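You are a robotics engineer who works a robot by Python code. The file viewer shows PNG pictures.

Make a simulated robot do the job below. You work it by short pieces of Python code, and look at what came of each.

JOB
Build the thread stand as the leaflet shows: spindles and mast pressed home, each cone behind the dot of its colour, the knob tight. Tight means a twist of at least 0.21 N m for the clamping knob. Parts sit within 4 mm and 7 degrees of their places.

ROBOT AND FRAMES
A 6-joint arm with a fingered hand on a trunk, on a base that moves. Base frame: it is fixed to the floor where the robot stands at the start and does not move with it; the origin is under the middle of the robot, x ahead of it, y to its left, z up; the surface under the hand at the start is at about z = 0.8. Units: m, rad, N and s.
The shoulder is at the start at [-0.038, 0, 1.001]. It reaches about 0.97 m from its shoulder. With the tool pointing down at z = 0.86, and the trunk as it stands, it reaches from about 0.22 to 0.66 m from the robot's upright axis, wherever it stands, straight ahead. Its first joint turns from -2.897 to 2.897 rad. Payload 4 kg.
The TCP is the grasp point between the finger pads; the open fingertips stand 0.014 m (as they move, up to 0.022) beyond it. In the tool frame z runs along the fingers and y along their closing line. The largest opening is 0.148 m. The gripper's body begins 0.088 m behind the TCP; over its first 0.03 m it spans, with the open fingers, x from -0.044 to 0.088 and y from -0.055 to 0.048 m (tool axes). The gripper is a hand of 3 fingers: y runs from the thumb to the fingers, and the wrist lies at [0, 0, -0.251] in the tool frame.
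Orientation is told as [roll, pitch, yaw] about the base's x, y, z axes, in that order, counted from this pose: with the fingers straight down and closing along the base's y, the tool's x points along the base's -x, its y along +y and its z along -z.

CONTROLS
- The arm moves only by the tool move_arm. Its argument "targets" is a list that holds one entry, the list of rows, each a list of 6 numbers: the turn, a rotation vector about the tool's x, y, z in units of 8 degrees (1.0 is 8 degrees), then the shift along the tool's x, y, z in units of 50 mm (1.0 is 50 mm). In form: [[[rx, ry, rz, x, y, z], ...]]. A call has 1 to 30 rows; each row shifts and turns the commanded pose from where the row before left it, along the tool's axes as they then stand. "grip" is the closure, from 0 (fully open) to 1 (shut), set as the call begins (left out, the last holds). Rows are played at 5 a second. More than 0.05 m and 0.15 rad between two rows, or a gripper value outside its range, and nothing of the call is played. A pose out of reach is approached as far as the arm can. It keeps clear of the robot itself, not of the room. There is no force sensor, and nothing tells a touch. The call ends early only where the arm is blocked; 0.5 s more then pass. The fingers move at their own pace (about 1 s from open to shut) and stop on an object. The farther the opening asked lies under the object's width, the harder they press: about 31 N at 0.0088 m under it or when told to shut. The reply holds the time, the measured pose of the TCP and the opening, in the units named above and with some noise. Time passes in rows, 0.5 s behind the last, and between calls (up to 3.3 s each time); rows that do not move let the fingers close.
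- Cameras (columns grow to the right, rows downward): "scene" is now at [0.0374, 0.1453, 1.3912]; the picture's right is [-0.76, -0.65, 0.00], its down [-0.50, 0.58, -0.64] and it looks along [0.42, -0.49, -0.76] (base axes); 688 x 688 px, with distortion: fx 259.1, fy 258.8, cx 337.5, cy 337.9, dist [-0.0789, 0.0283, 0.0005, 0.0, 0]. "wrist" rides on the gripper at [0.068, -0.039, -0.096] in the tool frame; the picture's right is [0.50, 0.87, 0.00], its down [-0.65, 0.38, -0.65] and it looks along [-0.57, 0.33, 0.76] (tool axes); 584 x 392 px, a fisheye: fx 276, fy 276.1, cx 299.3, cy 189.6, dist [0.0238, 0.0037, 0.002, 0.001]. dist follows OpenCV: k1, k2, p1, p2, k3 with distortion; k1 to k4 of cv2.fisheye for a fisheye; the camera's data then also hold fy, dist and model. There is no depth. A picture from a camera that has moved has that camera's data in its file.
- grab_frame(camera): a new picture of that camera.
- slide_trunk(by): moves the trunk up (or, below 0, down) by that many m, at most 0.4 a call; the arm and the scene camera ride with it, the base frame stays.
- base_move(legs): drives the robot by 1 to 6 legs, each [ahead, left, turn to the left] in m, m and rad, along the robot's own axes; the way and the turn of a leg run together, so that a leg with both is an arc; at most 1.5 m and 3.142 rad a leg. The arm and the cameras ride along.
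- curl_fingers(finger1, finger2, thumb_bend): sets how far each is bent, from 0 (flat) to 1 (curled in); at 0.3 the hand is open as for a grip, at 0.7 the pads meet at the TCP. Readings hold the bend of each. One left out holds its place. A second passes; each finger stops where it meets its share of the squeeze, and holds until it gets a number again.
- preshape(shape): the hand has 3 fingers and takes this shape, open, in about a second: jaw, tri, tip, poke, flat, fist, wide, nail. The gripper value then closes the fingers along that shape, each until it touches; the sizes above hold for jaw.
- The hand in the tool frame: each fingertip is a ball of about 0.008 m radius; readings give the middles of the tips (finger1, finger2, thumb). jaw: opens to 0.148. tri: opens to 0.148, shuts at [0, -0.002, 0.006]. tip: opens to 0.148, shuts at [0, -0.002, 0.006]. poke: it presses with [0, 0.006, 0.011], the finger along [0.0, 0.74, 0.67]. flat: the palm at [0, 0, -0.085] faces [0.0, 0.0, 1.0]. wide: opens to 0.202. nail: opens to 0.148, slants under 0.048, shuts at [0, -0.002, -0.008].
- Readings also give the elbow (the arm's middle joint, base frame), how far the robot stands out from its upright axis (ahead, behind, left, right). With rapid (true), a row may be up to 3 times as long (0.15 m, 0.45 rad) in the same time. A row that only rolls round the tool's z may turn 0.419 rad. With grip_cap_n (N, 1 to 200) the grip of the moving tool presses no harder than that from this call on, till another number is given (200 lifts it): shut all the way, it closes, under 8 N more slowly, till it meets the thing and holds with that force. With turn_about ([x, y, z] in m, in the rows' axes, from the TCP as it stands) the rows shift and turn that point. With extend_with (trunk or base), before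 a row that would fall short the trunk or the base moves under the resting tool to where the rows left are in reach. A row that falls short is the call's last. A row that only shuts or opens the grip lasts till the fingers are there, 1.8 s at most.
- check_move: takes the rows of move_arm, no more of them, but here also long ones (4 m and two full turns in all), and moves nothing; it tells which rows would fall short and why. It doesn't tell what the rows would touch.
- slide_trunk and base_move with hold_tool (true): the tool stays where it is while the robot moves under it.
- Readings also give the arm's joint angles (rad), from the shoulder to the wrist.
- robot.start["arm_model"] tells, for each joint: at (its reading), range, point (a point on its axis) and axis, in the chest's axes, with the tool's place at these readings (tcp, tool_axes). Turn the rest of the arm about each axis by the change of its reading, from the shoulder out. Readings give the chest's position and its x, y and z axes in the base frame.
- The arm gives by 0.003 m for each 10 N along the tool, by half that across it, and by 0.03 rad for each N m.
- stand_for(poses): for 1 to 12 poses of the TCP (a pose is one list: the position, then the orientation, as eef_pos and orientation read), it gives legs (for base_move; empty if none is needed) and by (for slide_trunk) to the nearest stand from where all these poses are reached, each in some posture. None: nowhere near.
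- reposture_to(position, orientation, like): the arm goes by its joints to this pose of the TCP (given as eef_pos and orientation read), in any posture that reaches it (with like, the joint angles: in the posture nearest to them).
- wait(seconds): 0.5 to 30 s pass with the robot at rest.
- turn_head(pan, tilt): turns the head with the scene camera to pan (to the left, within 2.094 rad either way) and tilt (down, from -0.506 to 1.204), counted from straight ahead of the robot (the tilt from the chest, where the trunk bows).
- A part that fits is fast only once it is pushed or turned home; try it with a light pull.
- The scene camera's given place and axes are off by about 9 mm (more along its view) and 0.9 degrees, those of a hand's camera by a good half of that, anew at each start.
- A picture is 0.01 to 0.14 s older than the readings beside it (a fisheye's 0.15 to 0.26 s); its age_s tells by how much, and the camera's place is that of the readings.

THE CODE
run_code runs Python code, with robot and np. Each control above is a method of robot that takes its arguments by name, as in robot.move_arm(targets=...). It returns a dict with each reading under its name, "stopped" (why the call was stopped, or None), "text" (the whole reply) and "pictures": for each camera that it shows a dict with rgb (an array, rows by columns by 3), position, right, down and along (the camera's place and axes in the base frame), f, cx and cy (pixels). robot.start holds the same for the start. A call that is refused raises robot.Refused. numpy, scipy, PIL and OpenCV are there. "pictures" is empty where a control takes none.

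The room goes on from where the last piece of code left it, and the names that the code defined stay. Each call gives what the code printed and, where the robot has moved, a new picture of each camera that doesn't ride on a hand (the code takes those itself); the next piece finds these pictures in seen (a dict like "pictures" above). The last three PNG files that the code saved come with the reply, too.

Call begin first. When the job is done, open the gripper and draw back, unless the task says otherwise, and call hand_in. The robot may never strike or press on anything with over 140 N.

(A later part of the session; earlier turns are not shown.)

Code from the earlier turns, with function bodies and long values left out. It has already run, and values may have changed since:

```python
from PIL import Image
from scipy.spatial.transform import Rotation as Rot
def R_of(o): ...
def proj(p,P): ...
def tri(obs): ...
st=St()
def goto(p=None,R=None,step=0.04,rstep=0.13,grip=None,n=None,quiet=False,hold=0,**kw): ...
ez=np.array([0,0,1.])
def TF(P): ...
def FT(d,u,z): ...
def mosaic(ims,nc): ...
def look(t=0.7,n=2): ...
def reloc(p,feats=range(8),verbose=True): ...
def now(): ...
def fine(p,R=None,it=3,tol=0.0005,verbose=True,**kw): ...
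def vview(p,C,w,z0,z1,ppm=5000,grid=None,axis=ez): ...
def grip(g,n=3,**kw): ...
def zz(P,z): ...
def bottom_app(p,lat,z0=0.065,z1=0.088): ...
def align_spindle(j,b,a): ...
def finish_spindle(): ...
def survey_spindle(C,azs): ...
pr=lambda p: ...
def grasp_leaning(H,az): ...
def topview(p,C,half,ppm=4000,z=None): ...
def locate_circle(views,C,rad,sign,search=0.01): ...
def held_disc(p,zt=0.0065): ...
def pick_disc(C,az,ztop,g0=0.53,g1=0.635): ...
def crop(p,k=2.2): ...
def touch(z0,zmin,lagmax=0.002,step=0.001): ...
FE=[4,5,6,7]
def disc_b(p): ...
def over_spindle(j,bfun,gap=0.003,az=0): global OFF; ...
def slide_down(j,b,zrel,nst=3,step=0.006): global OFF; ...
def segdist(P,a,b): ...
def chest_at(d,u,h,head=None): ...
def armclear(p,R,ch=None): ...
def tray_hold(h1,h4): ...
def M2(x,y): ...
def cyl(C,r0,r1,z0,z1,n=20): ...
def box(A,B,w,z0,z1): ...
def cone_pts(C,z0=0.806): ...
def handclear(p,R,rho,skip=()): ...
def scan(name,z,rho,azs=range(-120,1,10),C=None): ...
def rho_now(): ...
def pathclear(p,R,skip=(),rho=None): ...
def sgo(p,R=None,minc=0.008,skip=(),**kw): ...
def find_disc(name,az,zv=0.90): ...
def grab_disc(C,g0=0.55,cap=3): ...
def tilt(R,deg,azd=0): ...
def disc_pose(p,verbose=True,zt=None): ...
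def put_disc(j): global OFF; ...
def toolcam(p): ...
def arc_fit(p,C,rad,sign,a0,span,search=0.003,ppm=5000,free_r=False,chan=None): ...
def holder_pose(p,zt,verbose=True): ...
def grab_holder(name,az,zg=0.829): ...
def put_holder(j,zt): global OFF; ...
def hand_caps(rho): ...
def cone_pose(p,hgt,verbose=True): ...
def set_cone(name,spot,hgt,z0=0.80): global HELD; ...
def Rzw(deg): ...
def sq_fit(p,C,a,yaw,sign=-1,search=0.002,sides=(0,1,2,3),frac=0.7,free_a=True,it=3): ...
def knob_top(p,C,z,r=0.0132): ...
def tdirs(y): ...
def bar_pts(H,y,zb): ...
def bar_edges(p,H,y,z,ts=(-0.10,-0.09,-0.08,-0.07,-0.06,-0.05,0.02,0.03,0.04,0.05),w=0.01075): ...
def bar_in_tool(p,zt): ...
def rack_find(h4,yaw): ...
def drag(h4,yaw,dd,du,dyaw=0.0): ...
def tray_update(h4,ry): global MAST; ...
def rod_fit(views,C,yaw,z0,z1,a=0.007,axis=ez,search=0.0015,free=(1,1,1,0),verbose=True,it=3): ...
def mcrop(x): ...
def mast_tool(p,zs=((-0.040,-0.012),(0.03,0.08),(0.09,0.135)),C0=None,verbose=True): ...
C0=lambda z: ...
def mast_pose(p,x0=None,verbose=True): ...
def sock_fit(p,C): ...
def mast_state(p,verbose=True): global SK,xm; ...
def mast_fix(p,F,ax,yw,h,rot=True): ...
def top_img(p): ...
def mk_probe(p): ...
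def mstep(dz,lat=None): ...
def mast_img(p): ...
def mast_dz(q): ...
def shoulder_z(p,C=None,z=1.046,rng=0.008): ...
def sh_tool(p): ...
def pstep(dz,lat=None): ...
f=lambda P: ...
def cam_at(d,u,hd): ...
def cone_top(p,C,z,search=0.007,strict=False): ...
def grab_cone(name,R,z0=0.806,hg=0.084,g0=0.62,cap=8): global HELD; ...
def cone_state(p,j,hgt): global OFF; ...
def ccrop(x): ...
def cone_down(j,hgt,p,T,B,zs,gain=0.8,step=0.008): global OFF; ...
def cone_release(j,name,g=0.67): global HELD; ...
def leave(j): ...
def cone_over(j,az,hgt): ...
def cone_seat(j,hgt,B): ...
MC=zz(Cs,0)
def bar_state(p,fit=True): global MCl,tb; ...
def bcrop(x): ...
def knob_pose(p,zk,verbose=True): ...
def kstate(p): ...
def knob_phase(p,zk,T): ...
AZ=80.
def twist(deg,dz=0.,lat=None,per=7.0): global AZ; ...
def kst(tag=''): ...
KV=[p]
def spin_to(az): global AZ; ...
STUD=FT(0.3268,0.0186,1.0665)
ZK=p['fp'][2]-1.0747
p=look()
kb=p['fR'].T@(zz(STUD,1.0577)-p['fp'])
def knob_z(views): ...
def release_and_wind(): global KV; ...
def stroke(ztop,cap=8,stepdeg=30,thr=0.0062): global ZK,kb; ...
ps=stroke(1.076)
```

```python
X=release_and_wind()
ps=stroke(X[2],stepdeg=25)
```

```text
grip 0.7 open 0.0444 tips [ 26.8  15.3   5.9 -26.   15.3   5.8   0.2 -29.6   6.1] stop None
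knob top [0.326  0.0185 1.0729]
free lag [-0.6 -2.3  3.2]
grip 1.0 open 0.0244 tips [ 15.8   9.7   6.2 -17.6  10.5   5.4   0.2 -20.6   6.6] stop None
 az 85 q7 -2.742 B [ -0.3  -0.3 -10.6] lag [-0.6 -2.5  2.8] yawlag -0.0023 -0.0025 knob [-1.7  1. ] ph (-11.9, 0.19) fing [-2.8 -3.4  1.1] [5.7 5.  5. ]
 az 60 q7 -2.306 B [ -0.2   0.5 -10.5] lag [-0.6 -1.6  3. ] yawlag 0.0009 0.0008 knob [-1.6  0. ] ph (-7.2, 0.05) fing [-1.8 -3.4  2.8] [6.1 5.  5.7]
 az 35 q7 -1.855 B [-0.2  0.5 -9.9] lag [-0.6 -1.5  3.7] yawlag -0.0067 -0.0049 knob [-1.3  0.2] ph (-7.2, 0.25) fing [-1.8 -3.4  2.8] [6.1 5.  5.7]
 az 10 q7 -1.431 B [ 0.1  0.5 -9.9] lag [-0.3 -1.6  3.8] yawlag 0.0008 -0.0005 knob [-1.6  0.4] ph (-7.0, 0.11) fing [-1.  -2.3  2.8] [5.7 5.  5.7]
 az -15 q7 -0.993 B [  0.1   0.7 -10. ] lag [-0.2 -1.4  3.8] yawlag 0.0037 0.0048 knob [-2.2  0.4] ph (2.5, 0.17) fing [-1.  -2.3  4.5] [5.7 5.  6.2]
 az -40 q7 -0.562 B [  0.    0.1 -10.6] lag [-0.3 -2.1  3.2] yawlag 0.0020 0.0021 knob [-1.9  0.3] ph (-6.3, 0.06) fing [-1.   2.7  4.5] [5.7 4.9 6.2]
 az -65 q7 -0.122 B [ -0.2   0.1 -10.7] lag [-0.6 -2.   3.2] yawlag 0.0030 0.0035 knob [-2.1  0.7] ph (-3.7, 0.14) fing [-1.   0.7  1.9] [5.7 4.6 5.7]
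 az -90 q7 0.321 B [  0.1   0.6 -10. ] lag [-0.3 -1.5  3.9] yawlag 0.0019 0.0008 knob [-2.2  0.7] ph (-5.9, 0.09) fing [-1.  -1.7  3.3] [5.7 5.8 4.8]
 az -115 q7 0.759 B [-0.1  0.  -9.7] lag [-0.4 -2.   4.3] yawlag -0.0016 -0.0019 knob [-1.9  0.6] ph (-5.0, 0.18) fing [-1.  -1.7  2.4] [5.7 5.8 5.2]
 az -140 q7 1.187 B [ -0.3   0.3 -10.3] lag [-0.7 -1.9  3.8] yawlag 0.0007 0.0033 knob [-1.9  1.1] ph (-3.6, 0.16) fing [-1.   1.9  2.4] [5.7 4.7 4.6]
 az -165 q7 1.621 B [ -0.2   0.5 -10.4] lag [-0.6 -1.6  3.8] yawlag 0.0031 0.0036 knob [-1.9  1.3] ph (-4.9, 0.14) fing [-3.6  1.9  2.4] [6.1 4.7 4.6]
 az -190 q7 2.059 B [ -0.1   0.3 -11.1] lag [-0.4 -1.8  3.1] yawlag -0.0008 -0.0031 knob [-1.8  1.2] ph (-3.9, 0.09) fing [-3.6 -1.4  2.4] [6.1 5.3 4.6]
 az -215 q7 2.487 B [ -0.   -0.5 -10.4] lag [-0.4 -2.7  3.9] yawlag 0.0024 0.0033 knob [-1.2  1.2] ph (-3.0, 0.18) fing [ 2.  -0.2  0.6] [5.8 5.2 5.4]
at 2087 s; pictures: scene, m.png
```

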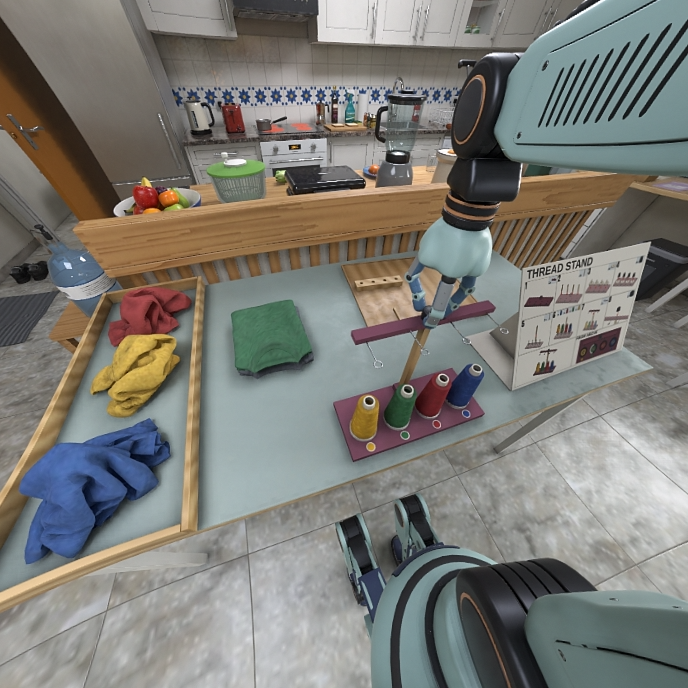

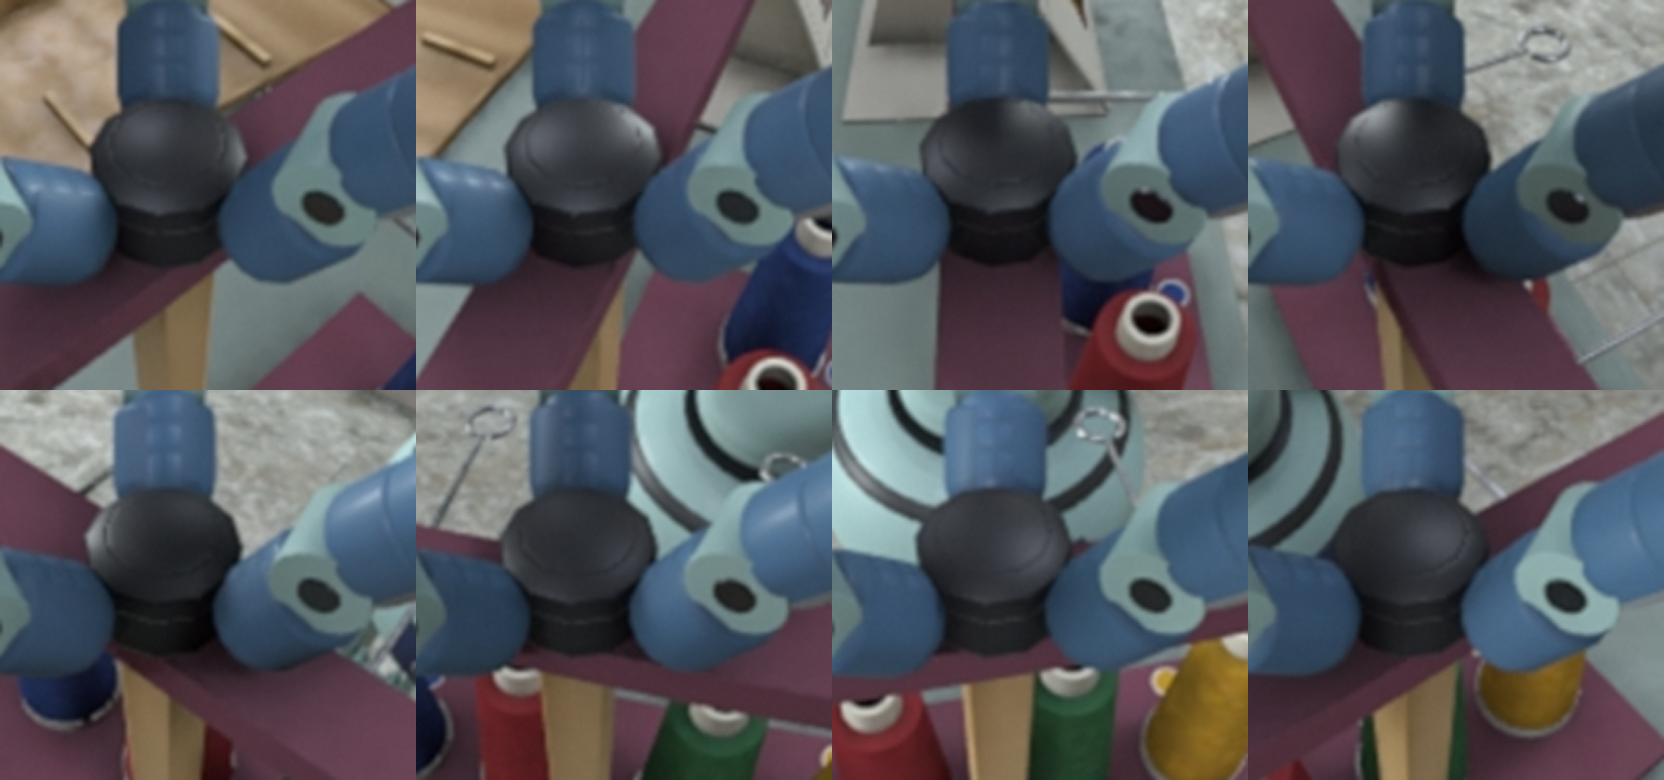

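```python
KVold=KV; X=release_and_wind()
def gapview(q): return vview(q,STUD,0.045,1.02,1.095,ppm=8000,grid=(-0.0135,0.0135))
Image.fromarray(np.hstack([gapview(q) for q in (KVold[0],KV[0],KVold[2],KV[2])])).save('g.png')
for V in (KVold,KV):
    print([ (np.round(TF(knob_top(q,STUD,1.074)[0]-STUD)[:2]*1000,1),round(knob_top(q,STUD,1.074)[2]*1000,2)) for q in V])
```

```text
grip 0.7 open 0.0435 tips [ 26.1  14.6   6.2 -25.6  14.4   5.6   0.  -29.6   5.6] stop None
knob top [0.3262 0.0184 1.072 ]
[(array([-0.2,  0.5]), 0.13), (array([-0.8,  1. ]), 0.2), (array([-1.1, -0.6]), 0.16), (array([-0.9, -1.2]), 0.18)]
[(array([ 0.7, -0.5]), 0.15), (array([-0.6,  0.9]), 0.29), (array([-2.7,  0.1]), 0.11), (array([-0.3, -1.7]), 0.13)]
at 2097 s; pictures: scene, g.png
```

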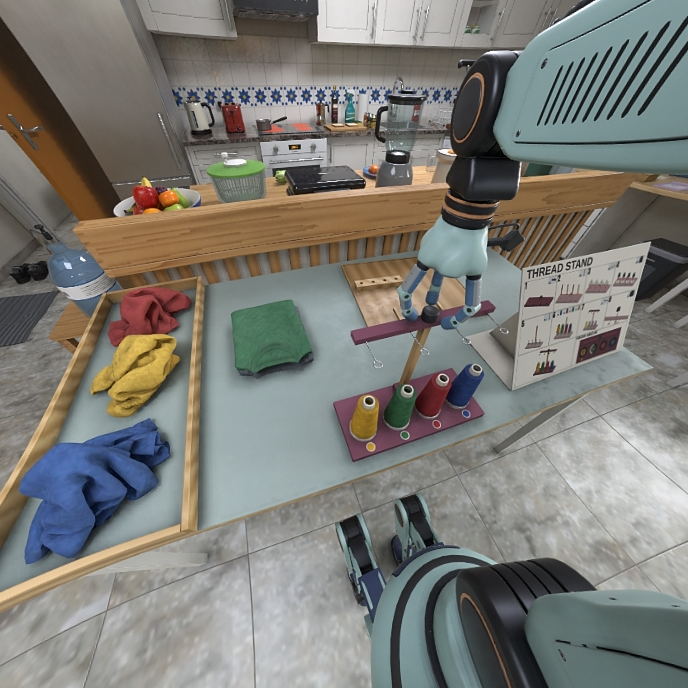

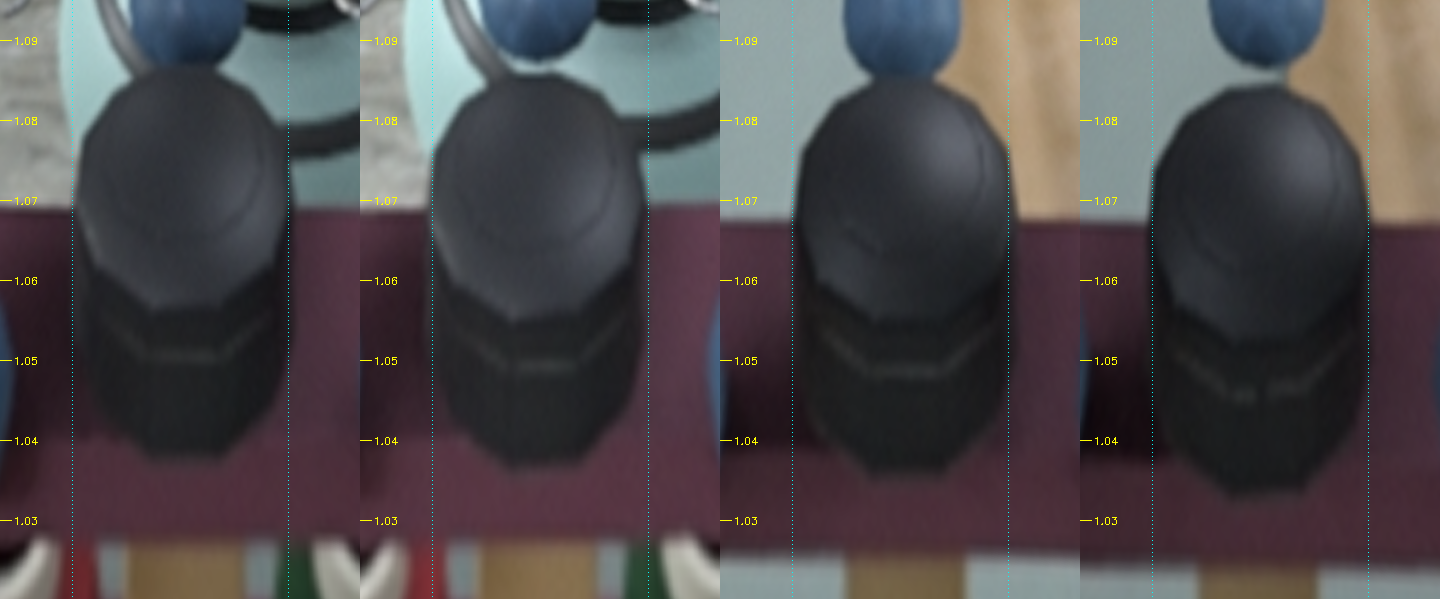

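```python
STUD=FT(0.3264,0.0185,1.0665)
ps=stroke(1.0732,stepdeg=20)
```

```text
free lag [-0.3 -1.9  3.9]
grip 1.0 open 0.0231 tips [ 16.6  10.1   6.6 -18.3  10.1   6.7   0.1 -19.8   6.5] stop None
 az 85 q7 -2.744 B [ -0.1   0.  -10.3] lag [-0.3 -1.9  4.2] yawlag -0.0004 -0.0005 knob [-0.5  0.3] ph (-8.7, 0.19) fing [-0.8  1.5  2. ] [6.6 6.7 6.5]
 az 65 q7 -2.395 B [ 0.1  0.  -9.9] lag [-0.2 -1.9  4.7] yawlag -0.0003 -0.0025 knob [-1.7 -1.6] ph (-11.9, 0.08) fing [-3.2  1.5  2. ] [6.2 6.7 6.5]
 az 45 q7 -2.044 B [ -0.2   0.  -10.6] lag [-0.4 -2.   4. ] yawlag -0.0023 -0.0024 knob [-0.7  0.1] ph (-5.1, 0.08) fing [2.2 1.5 2. ] [6.3 6.7 6.5]
 az 25 q7 -1.695 B [  0.   -0.2 -10.2] lag [-0.2 -2.2  4.5] yawlag -0.0022 -0.0023 knob [-0.5  0.3] ph (-3.2, 0.16) fing [-3.1  1.5  2. ] [6.  6.7 6.5]
 az 5 q7 -1.346 B [  0.2  -0.5 -10.1] lag [-0.1 -2.4  4.6] yawlag -0.0021 -0.0013 knob [-0.9  0.6] ph (-2.2, 0.16) fing [-3.1  1.5  2.3] [6.  6.7 5. ]
 az -15 q7 -0.99 B [  0.4   0.1 -10.2] lag [ 0.1 -1.8  4.6] yawlag -0.0037 -0.0032 knob [-0.7  0.1] ph (1.2, 0.17) fing [-3.7  0.9  2.1] [6.1 5.2 6.1]
 az -35 q7 -0.649 B [ -0.2   0.1 -10.1] lag [-0.5 -1.9  4.7] yawlag -0.0016 -0.0011 knob [-0.5  0.3] ph (-1.7, 0.13) fing [-0.8  2.1  2.1] [5.4 5.6 6.1]
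 az -55 q7 -0.297 B [  0.2   0.3 -10.2] lag [-0.1 -1.7  4.7] yawlag -0.0014 -0.0021 knob [-1.   0.8] ph (9.9, 0.06) fing [-1.   2.1  2.1] [5.8 5.6 6.1]
 az -75 q7 0.058 B [ -0.7   0.2 -10.9] lag [-1.  -1.8  4. ] yawlag -0.0049 -0.0020 knob [-1.  1.] ph (0.2, 0.21) fing [-1.  -2.6  2.1] [5.8 6.2 6.1]
 az -95 q7 0.405 B [ -0.1   0.8 -11. ] lag [-0.4 -1.1  4. ] yawlag 0.0014 0.0031 knob [-0.8  0.7] ph (-1.8, 0.14) fing [-3.8 -2.5  2.1] [5.8 4.9 6.1]
 az -115 q7 0.761 B [ -0.3   0.1 -11.1] lag [-0.6 -1.8  4. ] yawlag -0.0039 -0.0029 knob [-1.3  0.8] ph (-0.2, 0.16) fing [-4.  -3.   2.1] [5.9 5.7 6.1]
 az -135 q7 1.105 B [  0.1   0.3 -11.1] lag [-0.1 -1.6  4. ] yawlag -0.0001 0.0010 knob [-1.1  0.7] ph (2.0, 0.14) fing [-3.  -2.4  1.6] [5.9 5.5 6.2]
 az -155 q7 1.449 B [  0.6   0.4 -11.2] lag [ 0.4 -1.6  4. ] yawlag 0.0049 0.0041 knob [-1.6  0.9] ph (4.4, 0.12) fing [-3.   1.4  1.6] [5.9 6.1 6.2]
 az -175 q7 1.805 B [  1.1   0.  -11.4] lag [ 1.  -1.9  3.9] yawlag -0.0007 0.0011 knob [-1.8  1.1] ph (10.1, 0.11) fing [-3.  -1.8  1.6] [5.9 5.  6.2]
 az -195 q7 2.145 B [  1.3   0.8 -10.6] lag [ 1.1 -1.2  4.7] yawlag 0.0021 0.0032 knob [-1.6  1.7] ph (-3.4, 0.15) fing [-7.3 -7.3  0.4] [5.5 6.  5.4]
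 az -215 q7 2.485 B [  0.8  -0.5 -10.4] lag [ 0.5 -2.5  4.9] yawlag 0.0039 0.0023 knob [-0.6  0.7] ph (9.5, 0.13) fing [-5.6 -1.9  2.1] [5.8 5.  6.6]
at 2124 s; pictures: scene, m.png
```

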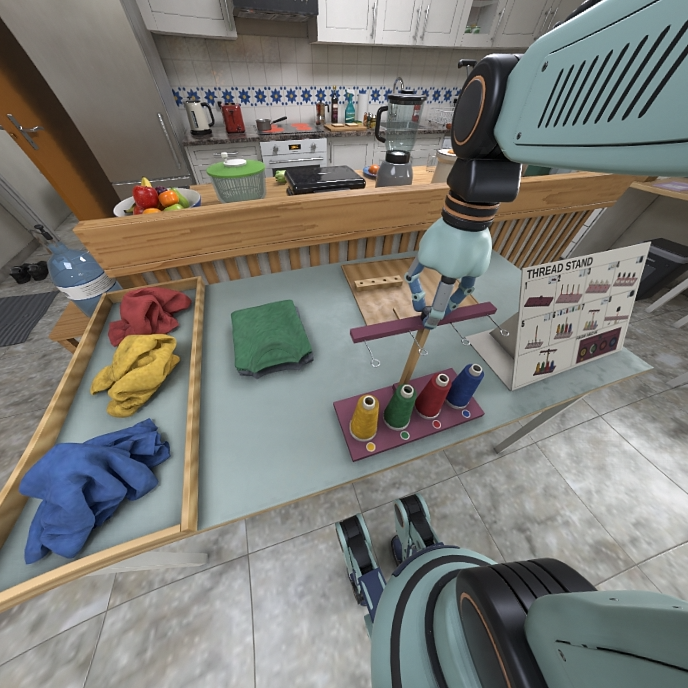

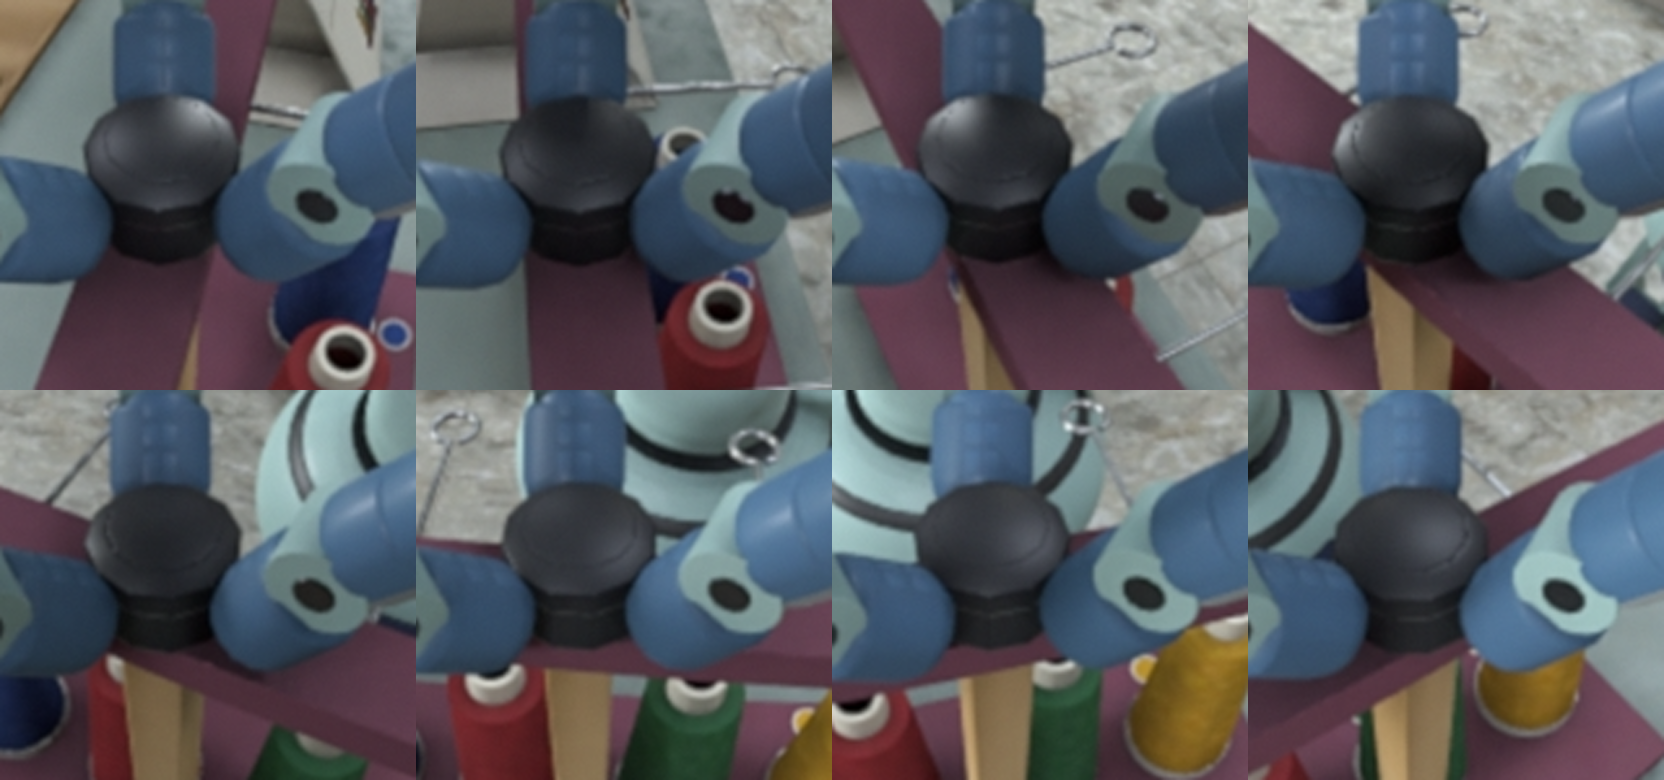

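```python
goto(st.p+ez*0.0008,quiet=True); grip(0.70,n=4)
spin_to(-180); qb=look(0.5,1); spin_to(0); qf=look(0.5,1)
for q in (qb,qf): print('bar',bar_edges(q,MC,0.0,1.056,ts=(-0.08,-0.07,-0.06,-0.05,-0.04,-0.03,-0.02,0.02,0.03,0.04,0.05,0.06,0.07,0.08))[1]*57.3)
X=knob_z([qb,qf]); print(TF(X))
def world_phase(q,zk):
    T,_=knob_pose(q,q['fp'][2]-zk,False); return knob_phase(q,q['fp'][2]-zk,T)
spin_to(20); fine(zz(STUD,1.0735),it=2,tol=0.0006); p=look(); ZK=p['fp'][2]-1.0728; lfree=(p['fp']-st.p)[2]; kst('open')
kb=np.array([-0.0004,0.0004,0.017]); ps=[]
for cap in (8,14,20,26):
    grip(1.0,n=7 if cap==8 else 3,grip_cap_n=cap); ps.append(kst('cap %d'%cap))
    lag=(now()[0]-st.p)[2]-lfree
    if lag<0.0008: goto(st.p-ez*min(0.001-lag,0.002),quiet=True); kst('  pushed')
Image.fromarray(mosaic([bcrop(x) for x in ps],4)).save('m.png')
```

```text
grip 0.7 open 0.0451 tips [ 27.3  15.3   6.3 -26.4  14.5   6.    0.5 -29.4   6.2] stop None
bar -0.5311054642601172
bar 0.7194126691943612
[0.3257 0.0179 1.0708]
fine it 1 err [-0.78 -0.08 -0.38] [ 0.0025 -0.0017 -0.0082]
open az 20 q7 -1.602 B [-0.1  0.3 -9.9] lag [-0.5 -1.4  4.8] yawlag -0.0082 -0.0081 knob [ 0.5 -0.8] ph (-10.9, 0.15) fing [-2.1  1.5  2.1] [6.3 6.  6.2]
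grip 1.0 open 0.0249 tips [ 16.3   8.9   6.2 -17.4   9.5   4.7  -0.1 -19.5   5.2] stop None
cap 8 az 20 q7 -1.604 B [ -0.    0.2 -10.7] lag [-0.2 -1.4  4.5] yawlag -0.0063 -0.0081 knob [-0.1 -0.4] ph (-11.4, 0.13) fing [-3.   1.8  0.9] [6.2 4.7 5.2]
  pushed az 20 q7 -1.604 B [ -0.5   0.2 -11.4] lag [-0.7 -1.4  5.1] yawlag -0.0064 -0.0081 knob [-0.5 -0.2] ph (-10.0, 0.12) fing [-3.   1.8  0.9] [6.2 4.7 5.2]
grip 1.0 open 0.0255 tips [ 15.7   8.9   4.9 -17.4   9.5   4.7  -0.1 -19.5   5.2] stop None
cap 14 az 20 q7 -1.602 B [ -0.4   0.2 -11.4] lag [-0.6 -1.4  5.1] yawlag -0.0083 -0.0081 knob [-0.7 -0.2] ph (-11.1, 0.11) fing [-1.4  2.6  0.9] [6.6 5.3 5.2]
  pushed az 20 q7 -1.602 B [ -0.5   0.2 -12.1] lag [-0.7 -1.5  5.1] yawlag -0.0084 -0.0081 knob [-1.  0.] ph (-11.2, 0.14) fing [-1.9  2.6  0.9] [4.7 5.3 5.2]
grip 1.0 open 0.0248 tips [ 16.3   9.3   4.7 -17.    9.    5.3  -0.1 -19.5   5.2] stop None
cap 20 az 20 q7 -1.602 B [ -0.5   0.2 -12.1] lag [-0.7 -1.5  5.1] yawlag -0.0084 -0.0081 knob [-1.1  0.2] ph (-10.4, 0.14) fing [-1.9  2.6  0.9] [4.7 5.3 5.2]
  pushed az 20 q7 -1.6 B [ -0.5   0.5 -12.8] lag [-0.7 -1.1  5.1] yawlag -0.0073 -0.0081 knob [-1.6  0.3] ph (-11.6, 0.14) fing [-5.4  2.6  0.9] [4.7 5.3 5.2]
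grip 1.0 open 0.025 tips [ 16.2   8.8   4.7 -17.    9.    5.3   0.1 -17.8   4.7] stop None
cap 26 az 20 q7 -1.6 B [ -0.6   1.  -12.4] lag [-0.8 -0.7  5.5] yawlag -0.0076 -0.0081 knob [-2.   0.8] ph (-10.9, 0.15) fing [-3.2  2.6  1.6] [4.7 5.3 4.7]
  pushed az 20 q7 -1.604 B [ -0.7   0.1 -12.4] lag [-0.9 -1.5  5.8] yawlag -0.0065 -0.0081 knob [-2.   1.1] ph (-11.0, 0.11) fing [-3.2  2.6  1.6] [4.7 5.3 4.7]
at 2143 s; pictures: scene, m.png
```

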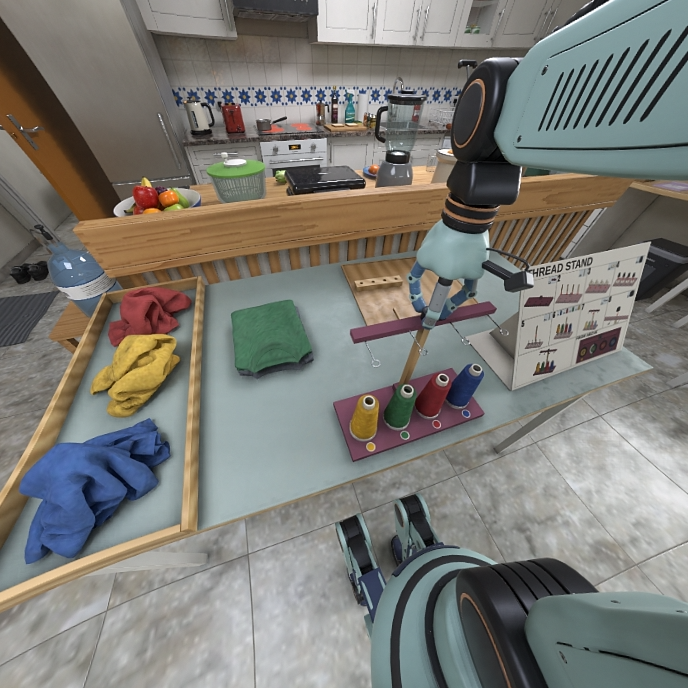

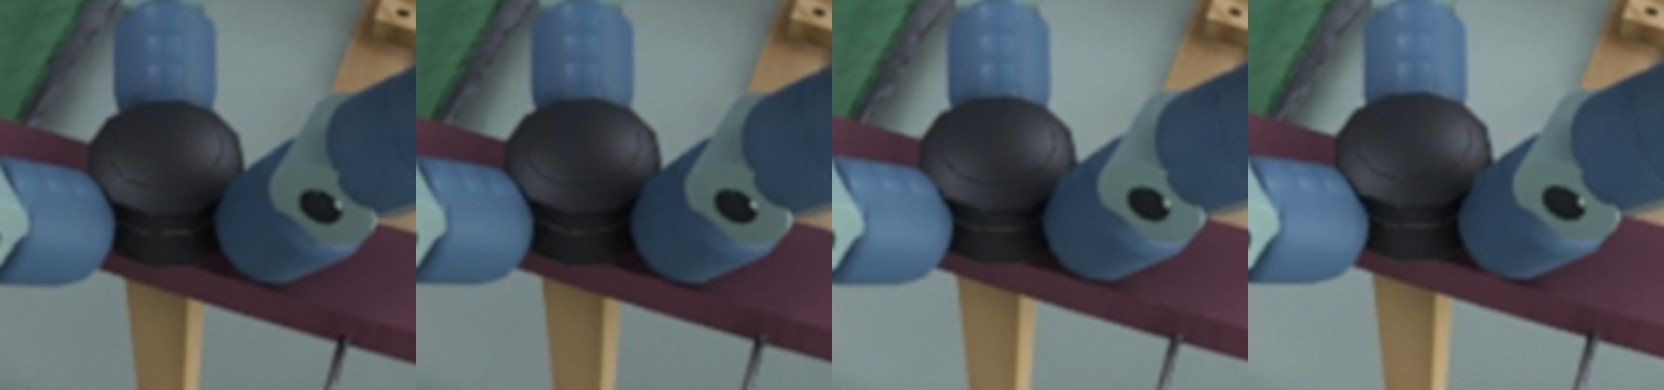

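```python
ps=[]; log=[]
for i in range(12):
    twist(6,per=3.0); p=kst(); ps.append(p)
    ey=Rot.from_matrix(p['fR']@st.R.T).as_rotvec()[2]; ey2=Rot.from_matrix(R_of(st.r['orientation'])@st.R.T).as_rotvec()[2]; log.append((ey+ey2)/2)
    if log[-1]>0.013: break
x=reloc(p,FE); print(np.round(log,4))
Image.fromarray(mosaic([bcrop(x) for x in ps],4)).save('m.png')
```

```text
az 14 q7 -1.504 B [  0.5   0.2 -13.2] lag [ 0.3 -1.4  5. ] yawlag 0.0014 0.0037 knob [-1.3  1.1] ph (-7.4, 0.12) fing [-6.8 -3.   1.6] [5.2 3.6 4.7]
 az 8 q7 -1.4 B [ -0.5  -0.1 -13.3] lag [-0.7 -1.7  4.9] yawlag 0.0050 0.0034 knob [-1.9  1.7] ph (-2.7, 0.15) fing [-8.4 -6.6  1.6] [4.5 4.  4.7]
 az 2 q7 -1.299 B [ -0.2   0.2 -13.9] lag [-0.4 -1.4  4.2] yawlag 0.0060 0.0041 knob [-3.4  1.7] ph (2.1, 0.15) fing [-9.5 -6.4  1.6] [5.5 5.6 4.7]
 az -4 q7 -1.187 B [ -0.9   0.2 -14.2] lag [-1.  -1.3  4. ] yawlag 0.0036 0.0048 knob [-4.   1.9] ph (0.9, 0.12) fing [-2.1 -3.3  1.6] [4.8 5.1 4.7]
 az -10 q7 -1.086 B [ -0.7  -0.1 -13.9] lag [-0.8 -1.6  4.3] yawlag 0.0028 0.0035 knob [-4.3  2. ] ph (-0.3, 0.12) fing [-2.1 -3.3  1.6] [4.8 5.1 4.7]
 az -16 q7 -0.984 B [ -0.6  -0.  -13.4] lag [-0.8 -1.6  4.8] yawlag 0.0078 0.0103 knob [-4.6  1.9] ph (4.7, 0.11) fing [-2.1 -3.3  1. ] [4.8 5.1 5. ]
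 az -22 q7 -0.885 B [ -0.9   0.7 -14.1] lag [-1.  -1.   4.1] yawlag 0.0092 0.0090 knob [-4.5  1.8] ph (3.4, 0.09) fing [-2.1  2.5  1. ] [4.8 4.4 5. ]
 az -28 q7 -0.775 B [ -0.3   0.9 -13.4] lag [-0.5 -0.7  4.8] yawlag 0.0073 0.0077 knob [-4.8  1.7] ph (2.9, 0.12) fing [-3.1  2.5  3. ] [4.4 4.4 5.7]
 az -34 q7 -0.675 B [ -0.3   0.8 -14.1] lag [-0.5 -0.8  4.1] yawlag 0.0097 0.0094 knob [-4.4  1.7] ph (3.5, 0.11) fing [-3.1  2.5  3. ] [4.4 4.4 5.7]
 az -40 q7 -0.579 B [  0.3   0.8 -13.4] lag [ 0.1 -0.8  4.8] yawlag 0.0172 0.0191 knob [-3.9  1.5] ph (1.6, 0.09) fing [-3.4 -1.5  3. ] [4.7 4.5 5.7]
reloc: too few [(6, array([218.9582,  21.8767])), (7, array([179.5424,  64.7844]))]
[0.0025 0.0042 0.005  0.0042 0.0032 0.009  0.0091 0.0075 0.0095 0.0181]
at 2156 s; pictures: scene, m.png
```

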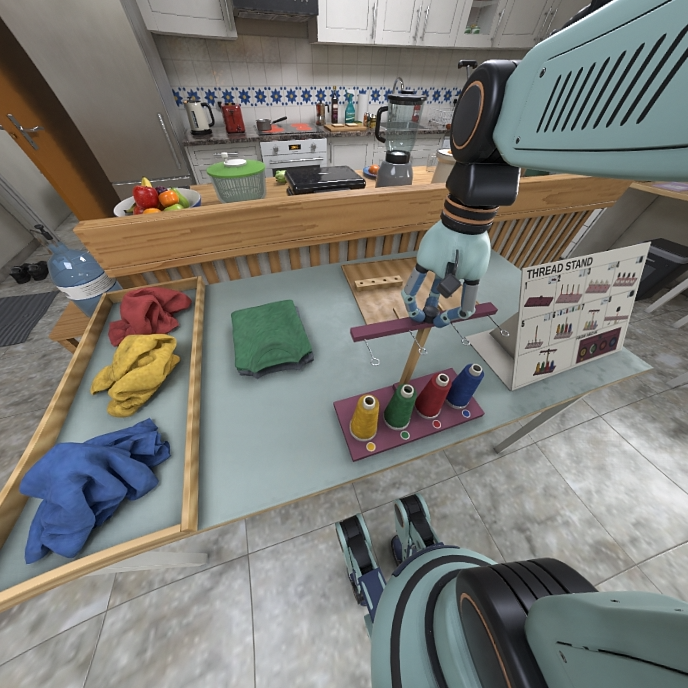

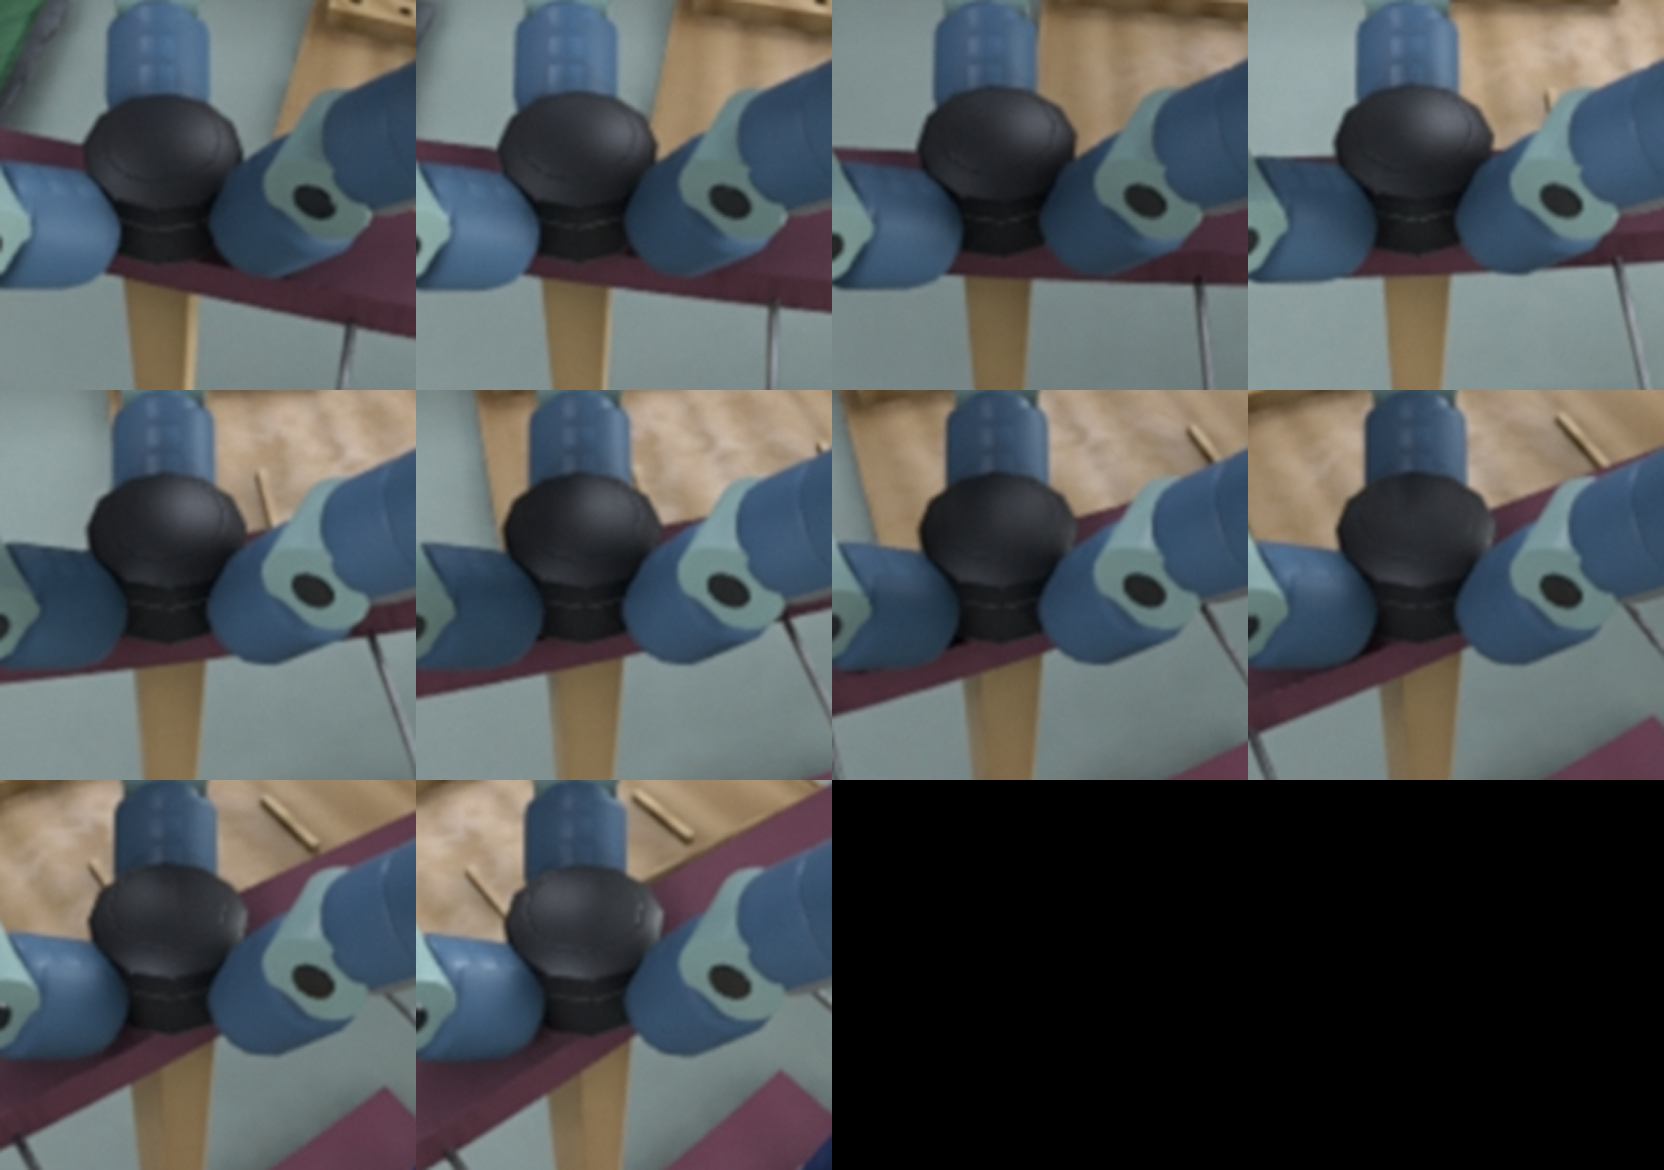

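```python
for i in range(2): kst('hold')
print(st.r['fingertips'],st.r['bend'],st.r['orientation'])
grip(0.70,n=4); 
for i in range(2): p=kst('open')
print(st.r['orientation'])
goto(st.p+ez*0.004,quiet=True); p=kst('up')
Image.fromarray(bcrop(p)).save('m.png')
```

```text
hold az -40 q7 -0.581 B [  0.3   0.8 -13.4] lag [ 0.1 -0.8  4.8] yawlag 0.0192 0.0191 knob [-3.9  1.5] ph (1.6, 0.08) fing [-3.4 -1.5  3. ] [4.7 4.5 5.7]
hold az -40 q7 -0.581 B [  0.3   0.8 -13.4] lag [ 0.1 -0.8  4.8] yawlag 0.0192 0.0191 knob [-3.9  1.4] ph (2.1, 0.05) fing [-3.4 -1.5  3. ] [4.7 4.5 5.7]
[[0.0154, 0.0083, 0.0047], [-0.0164, 0.0102, 0.0045], [0.0005, -0.017, 0.0057]] [0.66, 0.65, 0.63] [0.008, 0.003, -1.6]
grip 0.7 open 0.0432 tips [ 26.6  15.5   5.8 -26.2  14.7   5.6  -1.  -29.2   6.4] stop None
open az -40 q7 -0.564 B [  0.7   0.5 -12.5] lag [ 0.5 -1.3  5.7] yawlag 0.0000 -0.0009 knob [-1.9  0.4] ph (8.2, 0.08) fing [-0.8  1.  -1.2] [5.8 5.6 6.4]
open az -40 q7 -0.564 B [  0.7   0.4 -12.5] lag [ 0.4 -1.3  5.7] yawlag -0.0000 -0.0009 knob [-1.8  0.4] ph (7.7, 0.16) fing [-0.8  1.  -1.2] [5.8 5.6 6.4]
[0.003, 0.006, -1.62]
up az -40 q7 -0.564 B [-0.1 -0.6 -9.3] lag [-0.3 -2.3  4.9] yawlag -0.0012 -0.0009 knob [ 1.5 -0.4] ph (3.6, 0.17) fing [-0.8  1.  -1.2] [5.8 5.6 6.4]
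at 2160 s; pictures: scene, m.png
```

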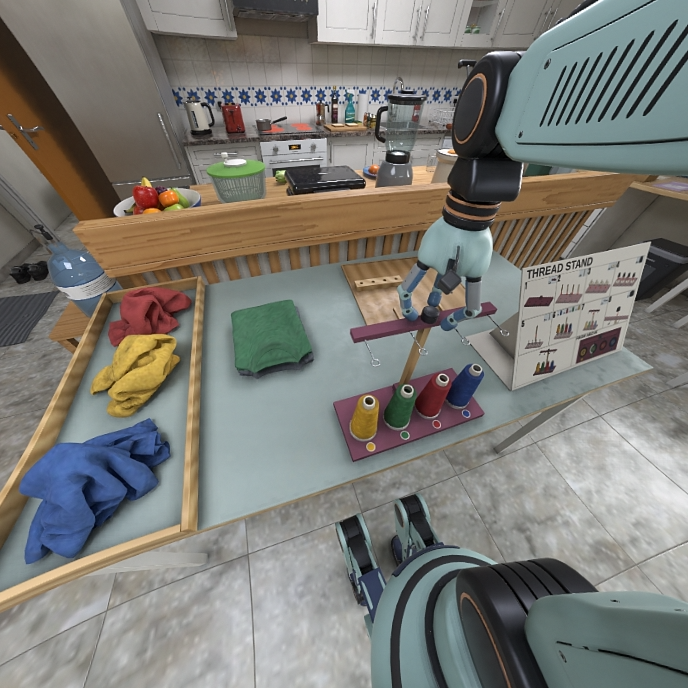

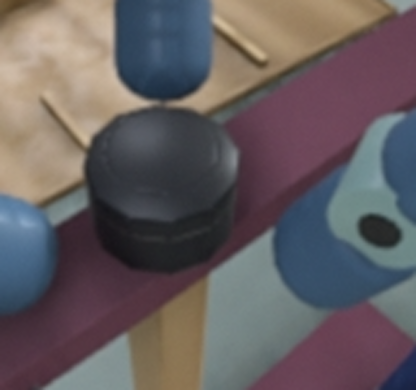

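```python
spin_to(10); twist(10,per=5)   # last move clockwise, for a baseline
fine(zz(STUD,1.0750),it=2,tol=0.0005); p=look(); ZK=p['fp'][2]-1.0725; lfree=(p['fp']-st.p)[2]; kb=np.array([-0.0004,0.0004,0.0])
for i in range(2): twist(4,per=2); p=kst('free')
def yl(p): return (Rot.from_matrix(p['fR']@st.R.T).as_rotvec()[2]+Rot.from_matrix(R_of(st.r['orientation'])@st.R.T).as_rotvec()[2])/2
y0=yl(p); p_open0=p; ps=[p]
grip(1.0,n=7,grip_cap_n=8); grip(1.0,n=3,grip_cap_n=16); grip(1.0,n=3,grip_cap_n=26); p=kst('held'); ps.append(p); log=[]
for i in range(12):
    z=now()[0][2]; twist(4,per=2,dz=min(max(1.0742-z,0),0.0007)); p=kst(); ps.append(p); log.append((round(yl(p)-y0,4),round(p['fp'][2],4)))
    if yl(p)-y0>0.0115: break
print(log)
Image.fromarray(mosaic([bcrop(x) for x in ps],4)).save('m.png')
```

```text
fine it 1 err [0.56 0.06 0.3 ] [ 0.0044 -0.0041 -0.0024]
free az -4 q7 -1.183 B [1.1 0.  8.8] lag [ 1.  -3.2  6.7] yawlag -0.0053 -0.0042 knob [-1.3 -0.8] ph (1.2, 0.17) fing [-0.8  1.  -1.2] [5.8 5.6 6.4]
free az -8 q7 -1.119 B [ 1.  -0.   7.7] lag [ 1.  -3.2  5.6] yawlag 0.0003 0.0006 knob [-2.3 -0.2] ph (4.8, 0.17) fing [-0.8  1.  -1.2] [5.8 5.6 6.4]
grip 1.0 open 0.0224 tips [ 15.8  10.3   5.8 -17.4  10.2   5.6  -0.1 -20.2   6.1] stop None
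grip 1.0 open 0.0218 tips [ 15.8   9.3   5.7 -17.4  10.2   5.6  -0.1 -20.2   6.1] stop None
grip 1.0 open 0.0219 tips [ 15.7   9.1   4.8 -15.5  10.3   5.5   0.  -19.1   5.5] stop None
held az -8 q7 -1.121 B [ 1.2 -0.1  7.7] lag [ 1.1 -3.3  5.5] yawlag 0.0023 0.0006 knob [-2.3  0.3] ph (3.4, 0.15) fing [-1.6 -3.3  1.2] [4.8 5.5 5.5]
 az -12 q7 -1.049 B [ 0.6 -0.6  6.9] lag [ 0.6 -3.8  4.8] yawlag 0.0004 0.0024 knob [-2.3  0.6] ph (8.9, 0.12) fing [-6.3 -1.4  1.2] [4.6 5.9 5.5]
 az -16 q7 -0.977 B [ 0.7 -0.2  7.6] lag [ 0.7 -3.4  4.7] yawlag 0.0004 -0.0007 knob [-1.9  0.6] ph (10.3, 0.17) fing [-6.2 -3.6  1.2] [4.4 5.9 5.5]
 az -20 q7 -0.909 B [ 1.4 -0.7  7.5] lag [ 1.3 -3.9  4.5] yawlag 0.0049 0.0061 knob [-1.7  0.4] ph (13.8, 0.14) fing [-9.8 -3.6  1.2] [4.1 5.9 5.5]
 az -24 q7 -0.846 B [ 1.  -0.3  8.2] lag [ 1.  -3.5  5.1] yawlag 0.0141 0.0139 knob [-2.   0.4] ph (-12.9, 0.17) fing [-9.8 -7.1  1.2] [4.1 6.  5.5]
[(np.float64(0.0009), np.float64(1.0734)), (np.float64(-0.0007), np.float64(1.0741)), (np.float64(0.005), np.float64(1.074)), (np.float64(0.0135), np.float64(1.0747))]
at 2176 s; pictures: scene, m.png
```

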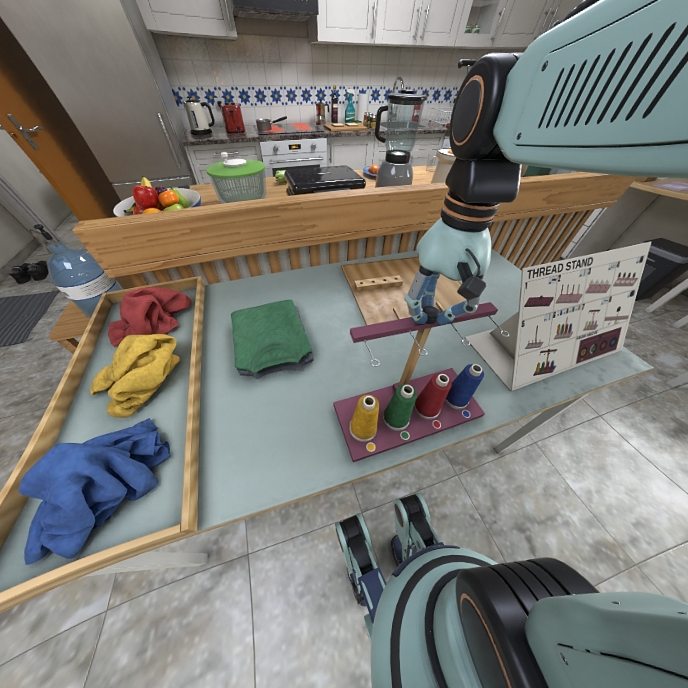

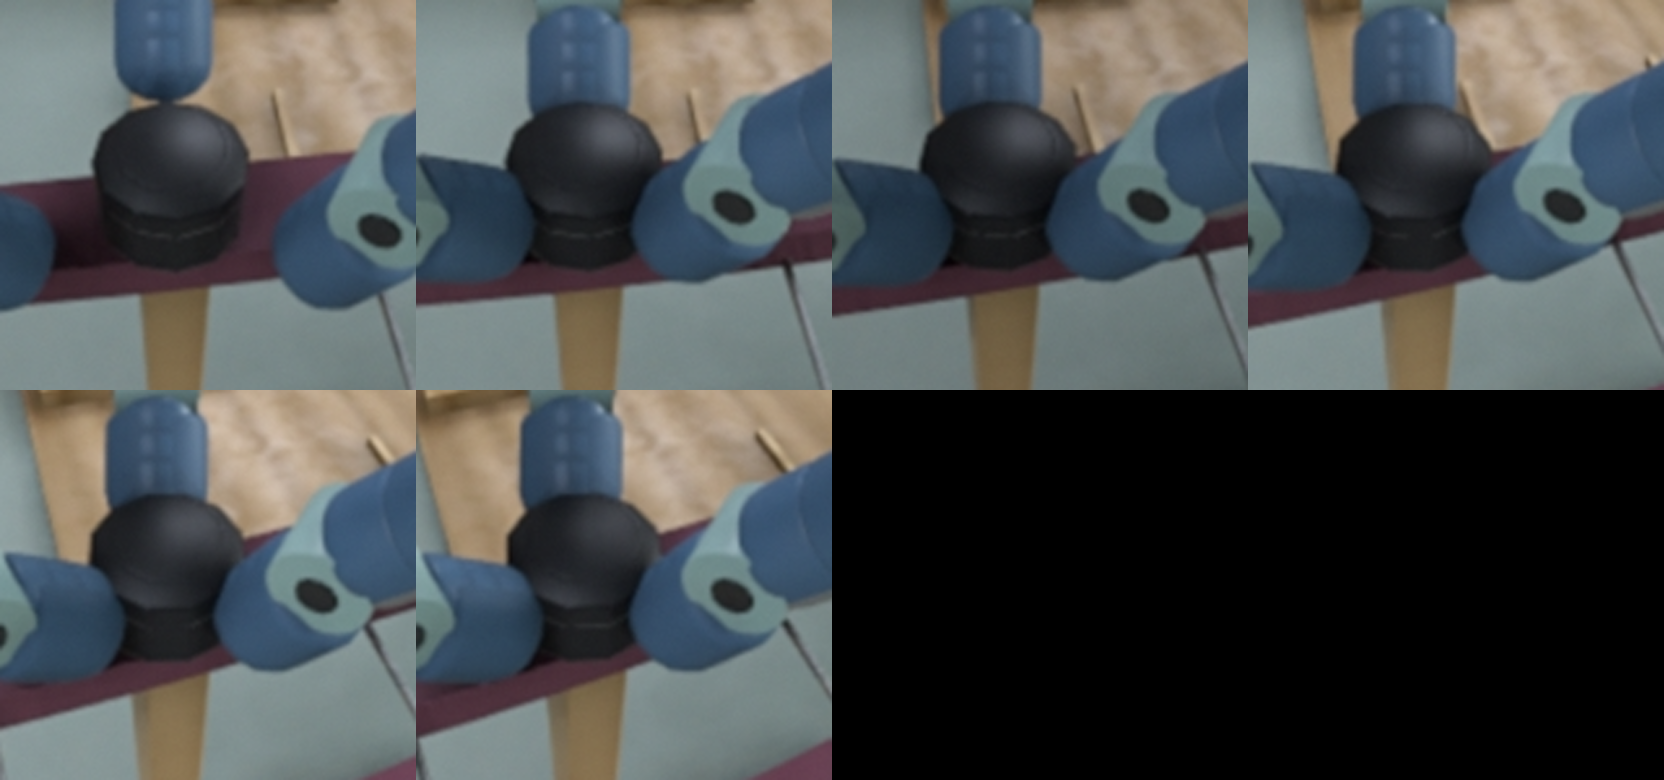

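```python
p=kst('hold'); ps=[p]
for i in range(2):
    twist(2.5,per=1.25); p=kst(); ps.append(p)
    if yl(p)-y0>0.019: break
p=kst('hold'); yh=yl(p); q7h=st.r['joint angles'][6]
grip(0.70,n=4); p=kst('open'); p=kst('open'); ps.append(p)
print('spring-back',yh-yl(p),'rad ->',(yh-yl(p))/0.03,'N m; q7',st.r['joint angles'][6]-q7h)
Image.fromarray(mosaic([bcrop(x) for x in ps],4)).save('m.png')
```

```text
hold az -24 q7 -0.846 B [ 1.  -0.3  8.3] lag [ 1.  -3.5  5.1] yawlag 0.0141 0.0139 knob [-2.   0.3] ph (-12.4, 0.15) fing [-6.9 -7.1  1.2] [5.1 6.  5.5]
 az -26 q7 -0.803 B [ 1.5 -0.3  7.7] lag [ 1.5 -3.5  4.5] yawlag 0.0097 0.0115 knob [-2.2  0.3] ph (-11.7, 0.15) fing [-6.9 -4.   1.2] [5.1 5.5 5.5]
 az -29 q7 -0.744 B [-3.2  3.2 15. ] lag [-3.2 -0.  11.8] yawlag -0.0052 -0.0048 knob [-3.7  0. ] ph (8.0, 0.15) fing [  12.2 -267.3  172.9] [ 5.9  2.3 -2.6]
hold az -29 q7 -0.744 B [-1.5  5.  10.8] lag [-1.5  1.9  7.7] yawlag -0.0016 -0.0049 knob [ 0.2 -1.7] ph (-14.8, 0.04) fing [ -97.8 -224.   177.5] [  0.5  -5.7 -11.6]
grip 0.7 open 0.0434 tips [ 25.6  15.    4.9 -29.5  18.    7.7   0.2 -29.7   6.2] stop None
open az -29 q7 -0.74 B [-2.9  0.8 14.5] lag [-2.9 -2.3 11.3] yawlag -0.0087 -0.0098 knob [-3.7 -0.1] ph (-11.6, 0.13) fing [-0.7  0.7  1.1] [4.9 6.3 6.2]
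open az -29 q7 -0.74 B [-2.9  0.9 14.5] lag [-2.9 -2.3 11.3] yawlag -0.0087 -0.0098 knob [-2.6  0.4] ph (8.6, 0.11) fing [-0.7  1.6  1.1] [4.9 6.3 6.2]
spring-back 0.005996904909408936 rad -> 0.1998968303136312 N m; q7 0.0040000000000000036
at 2184 s; pictures: scene, m.png
```

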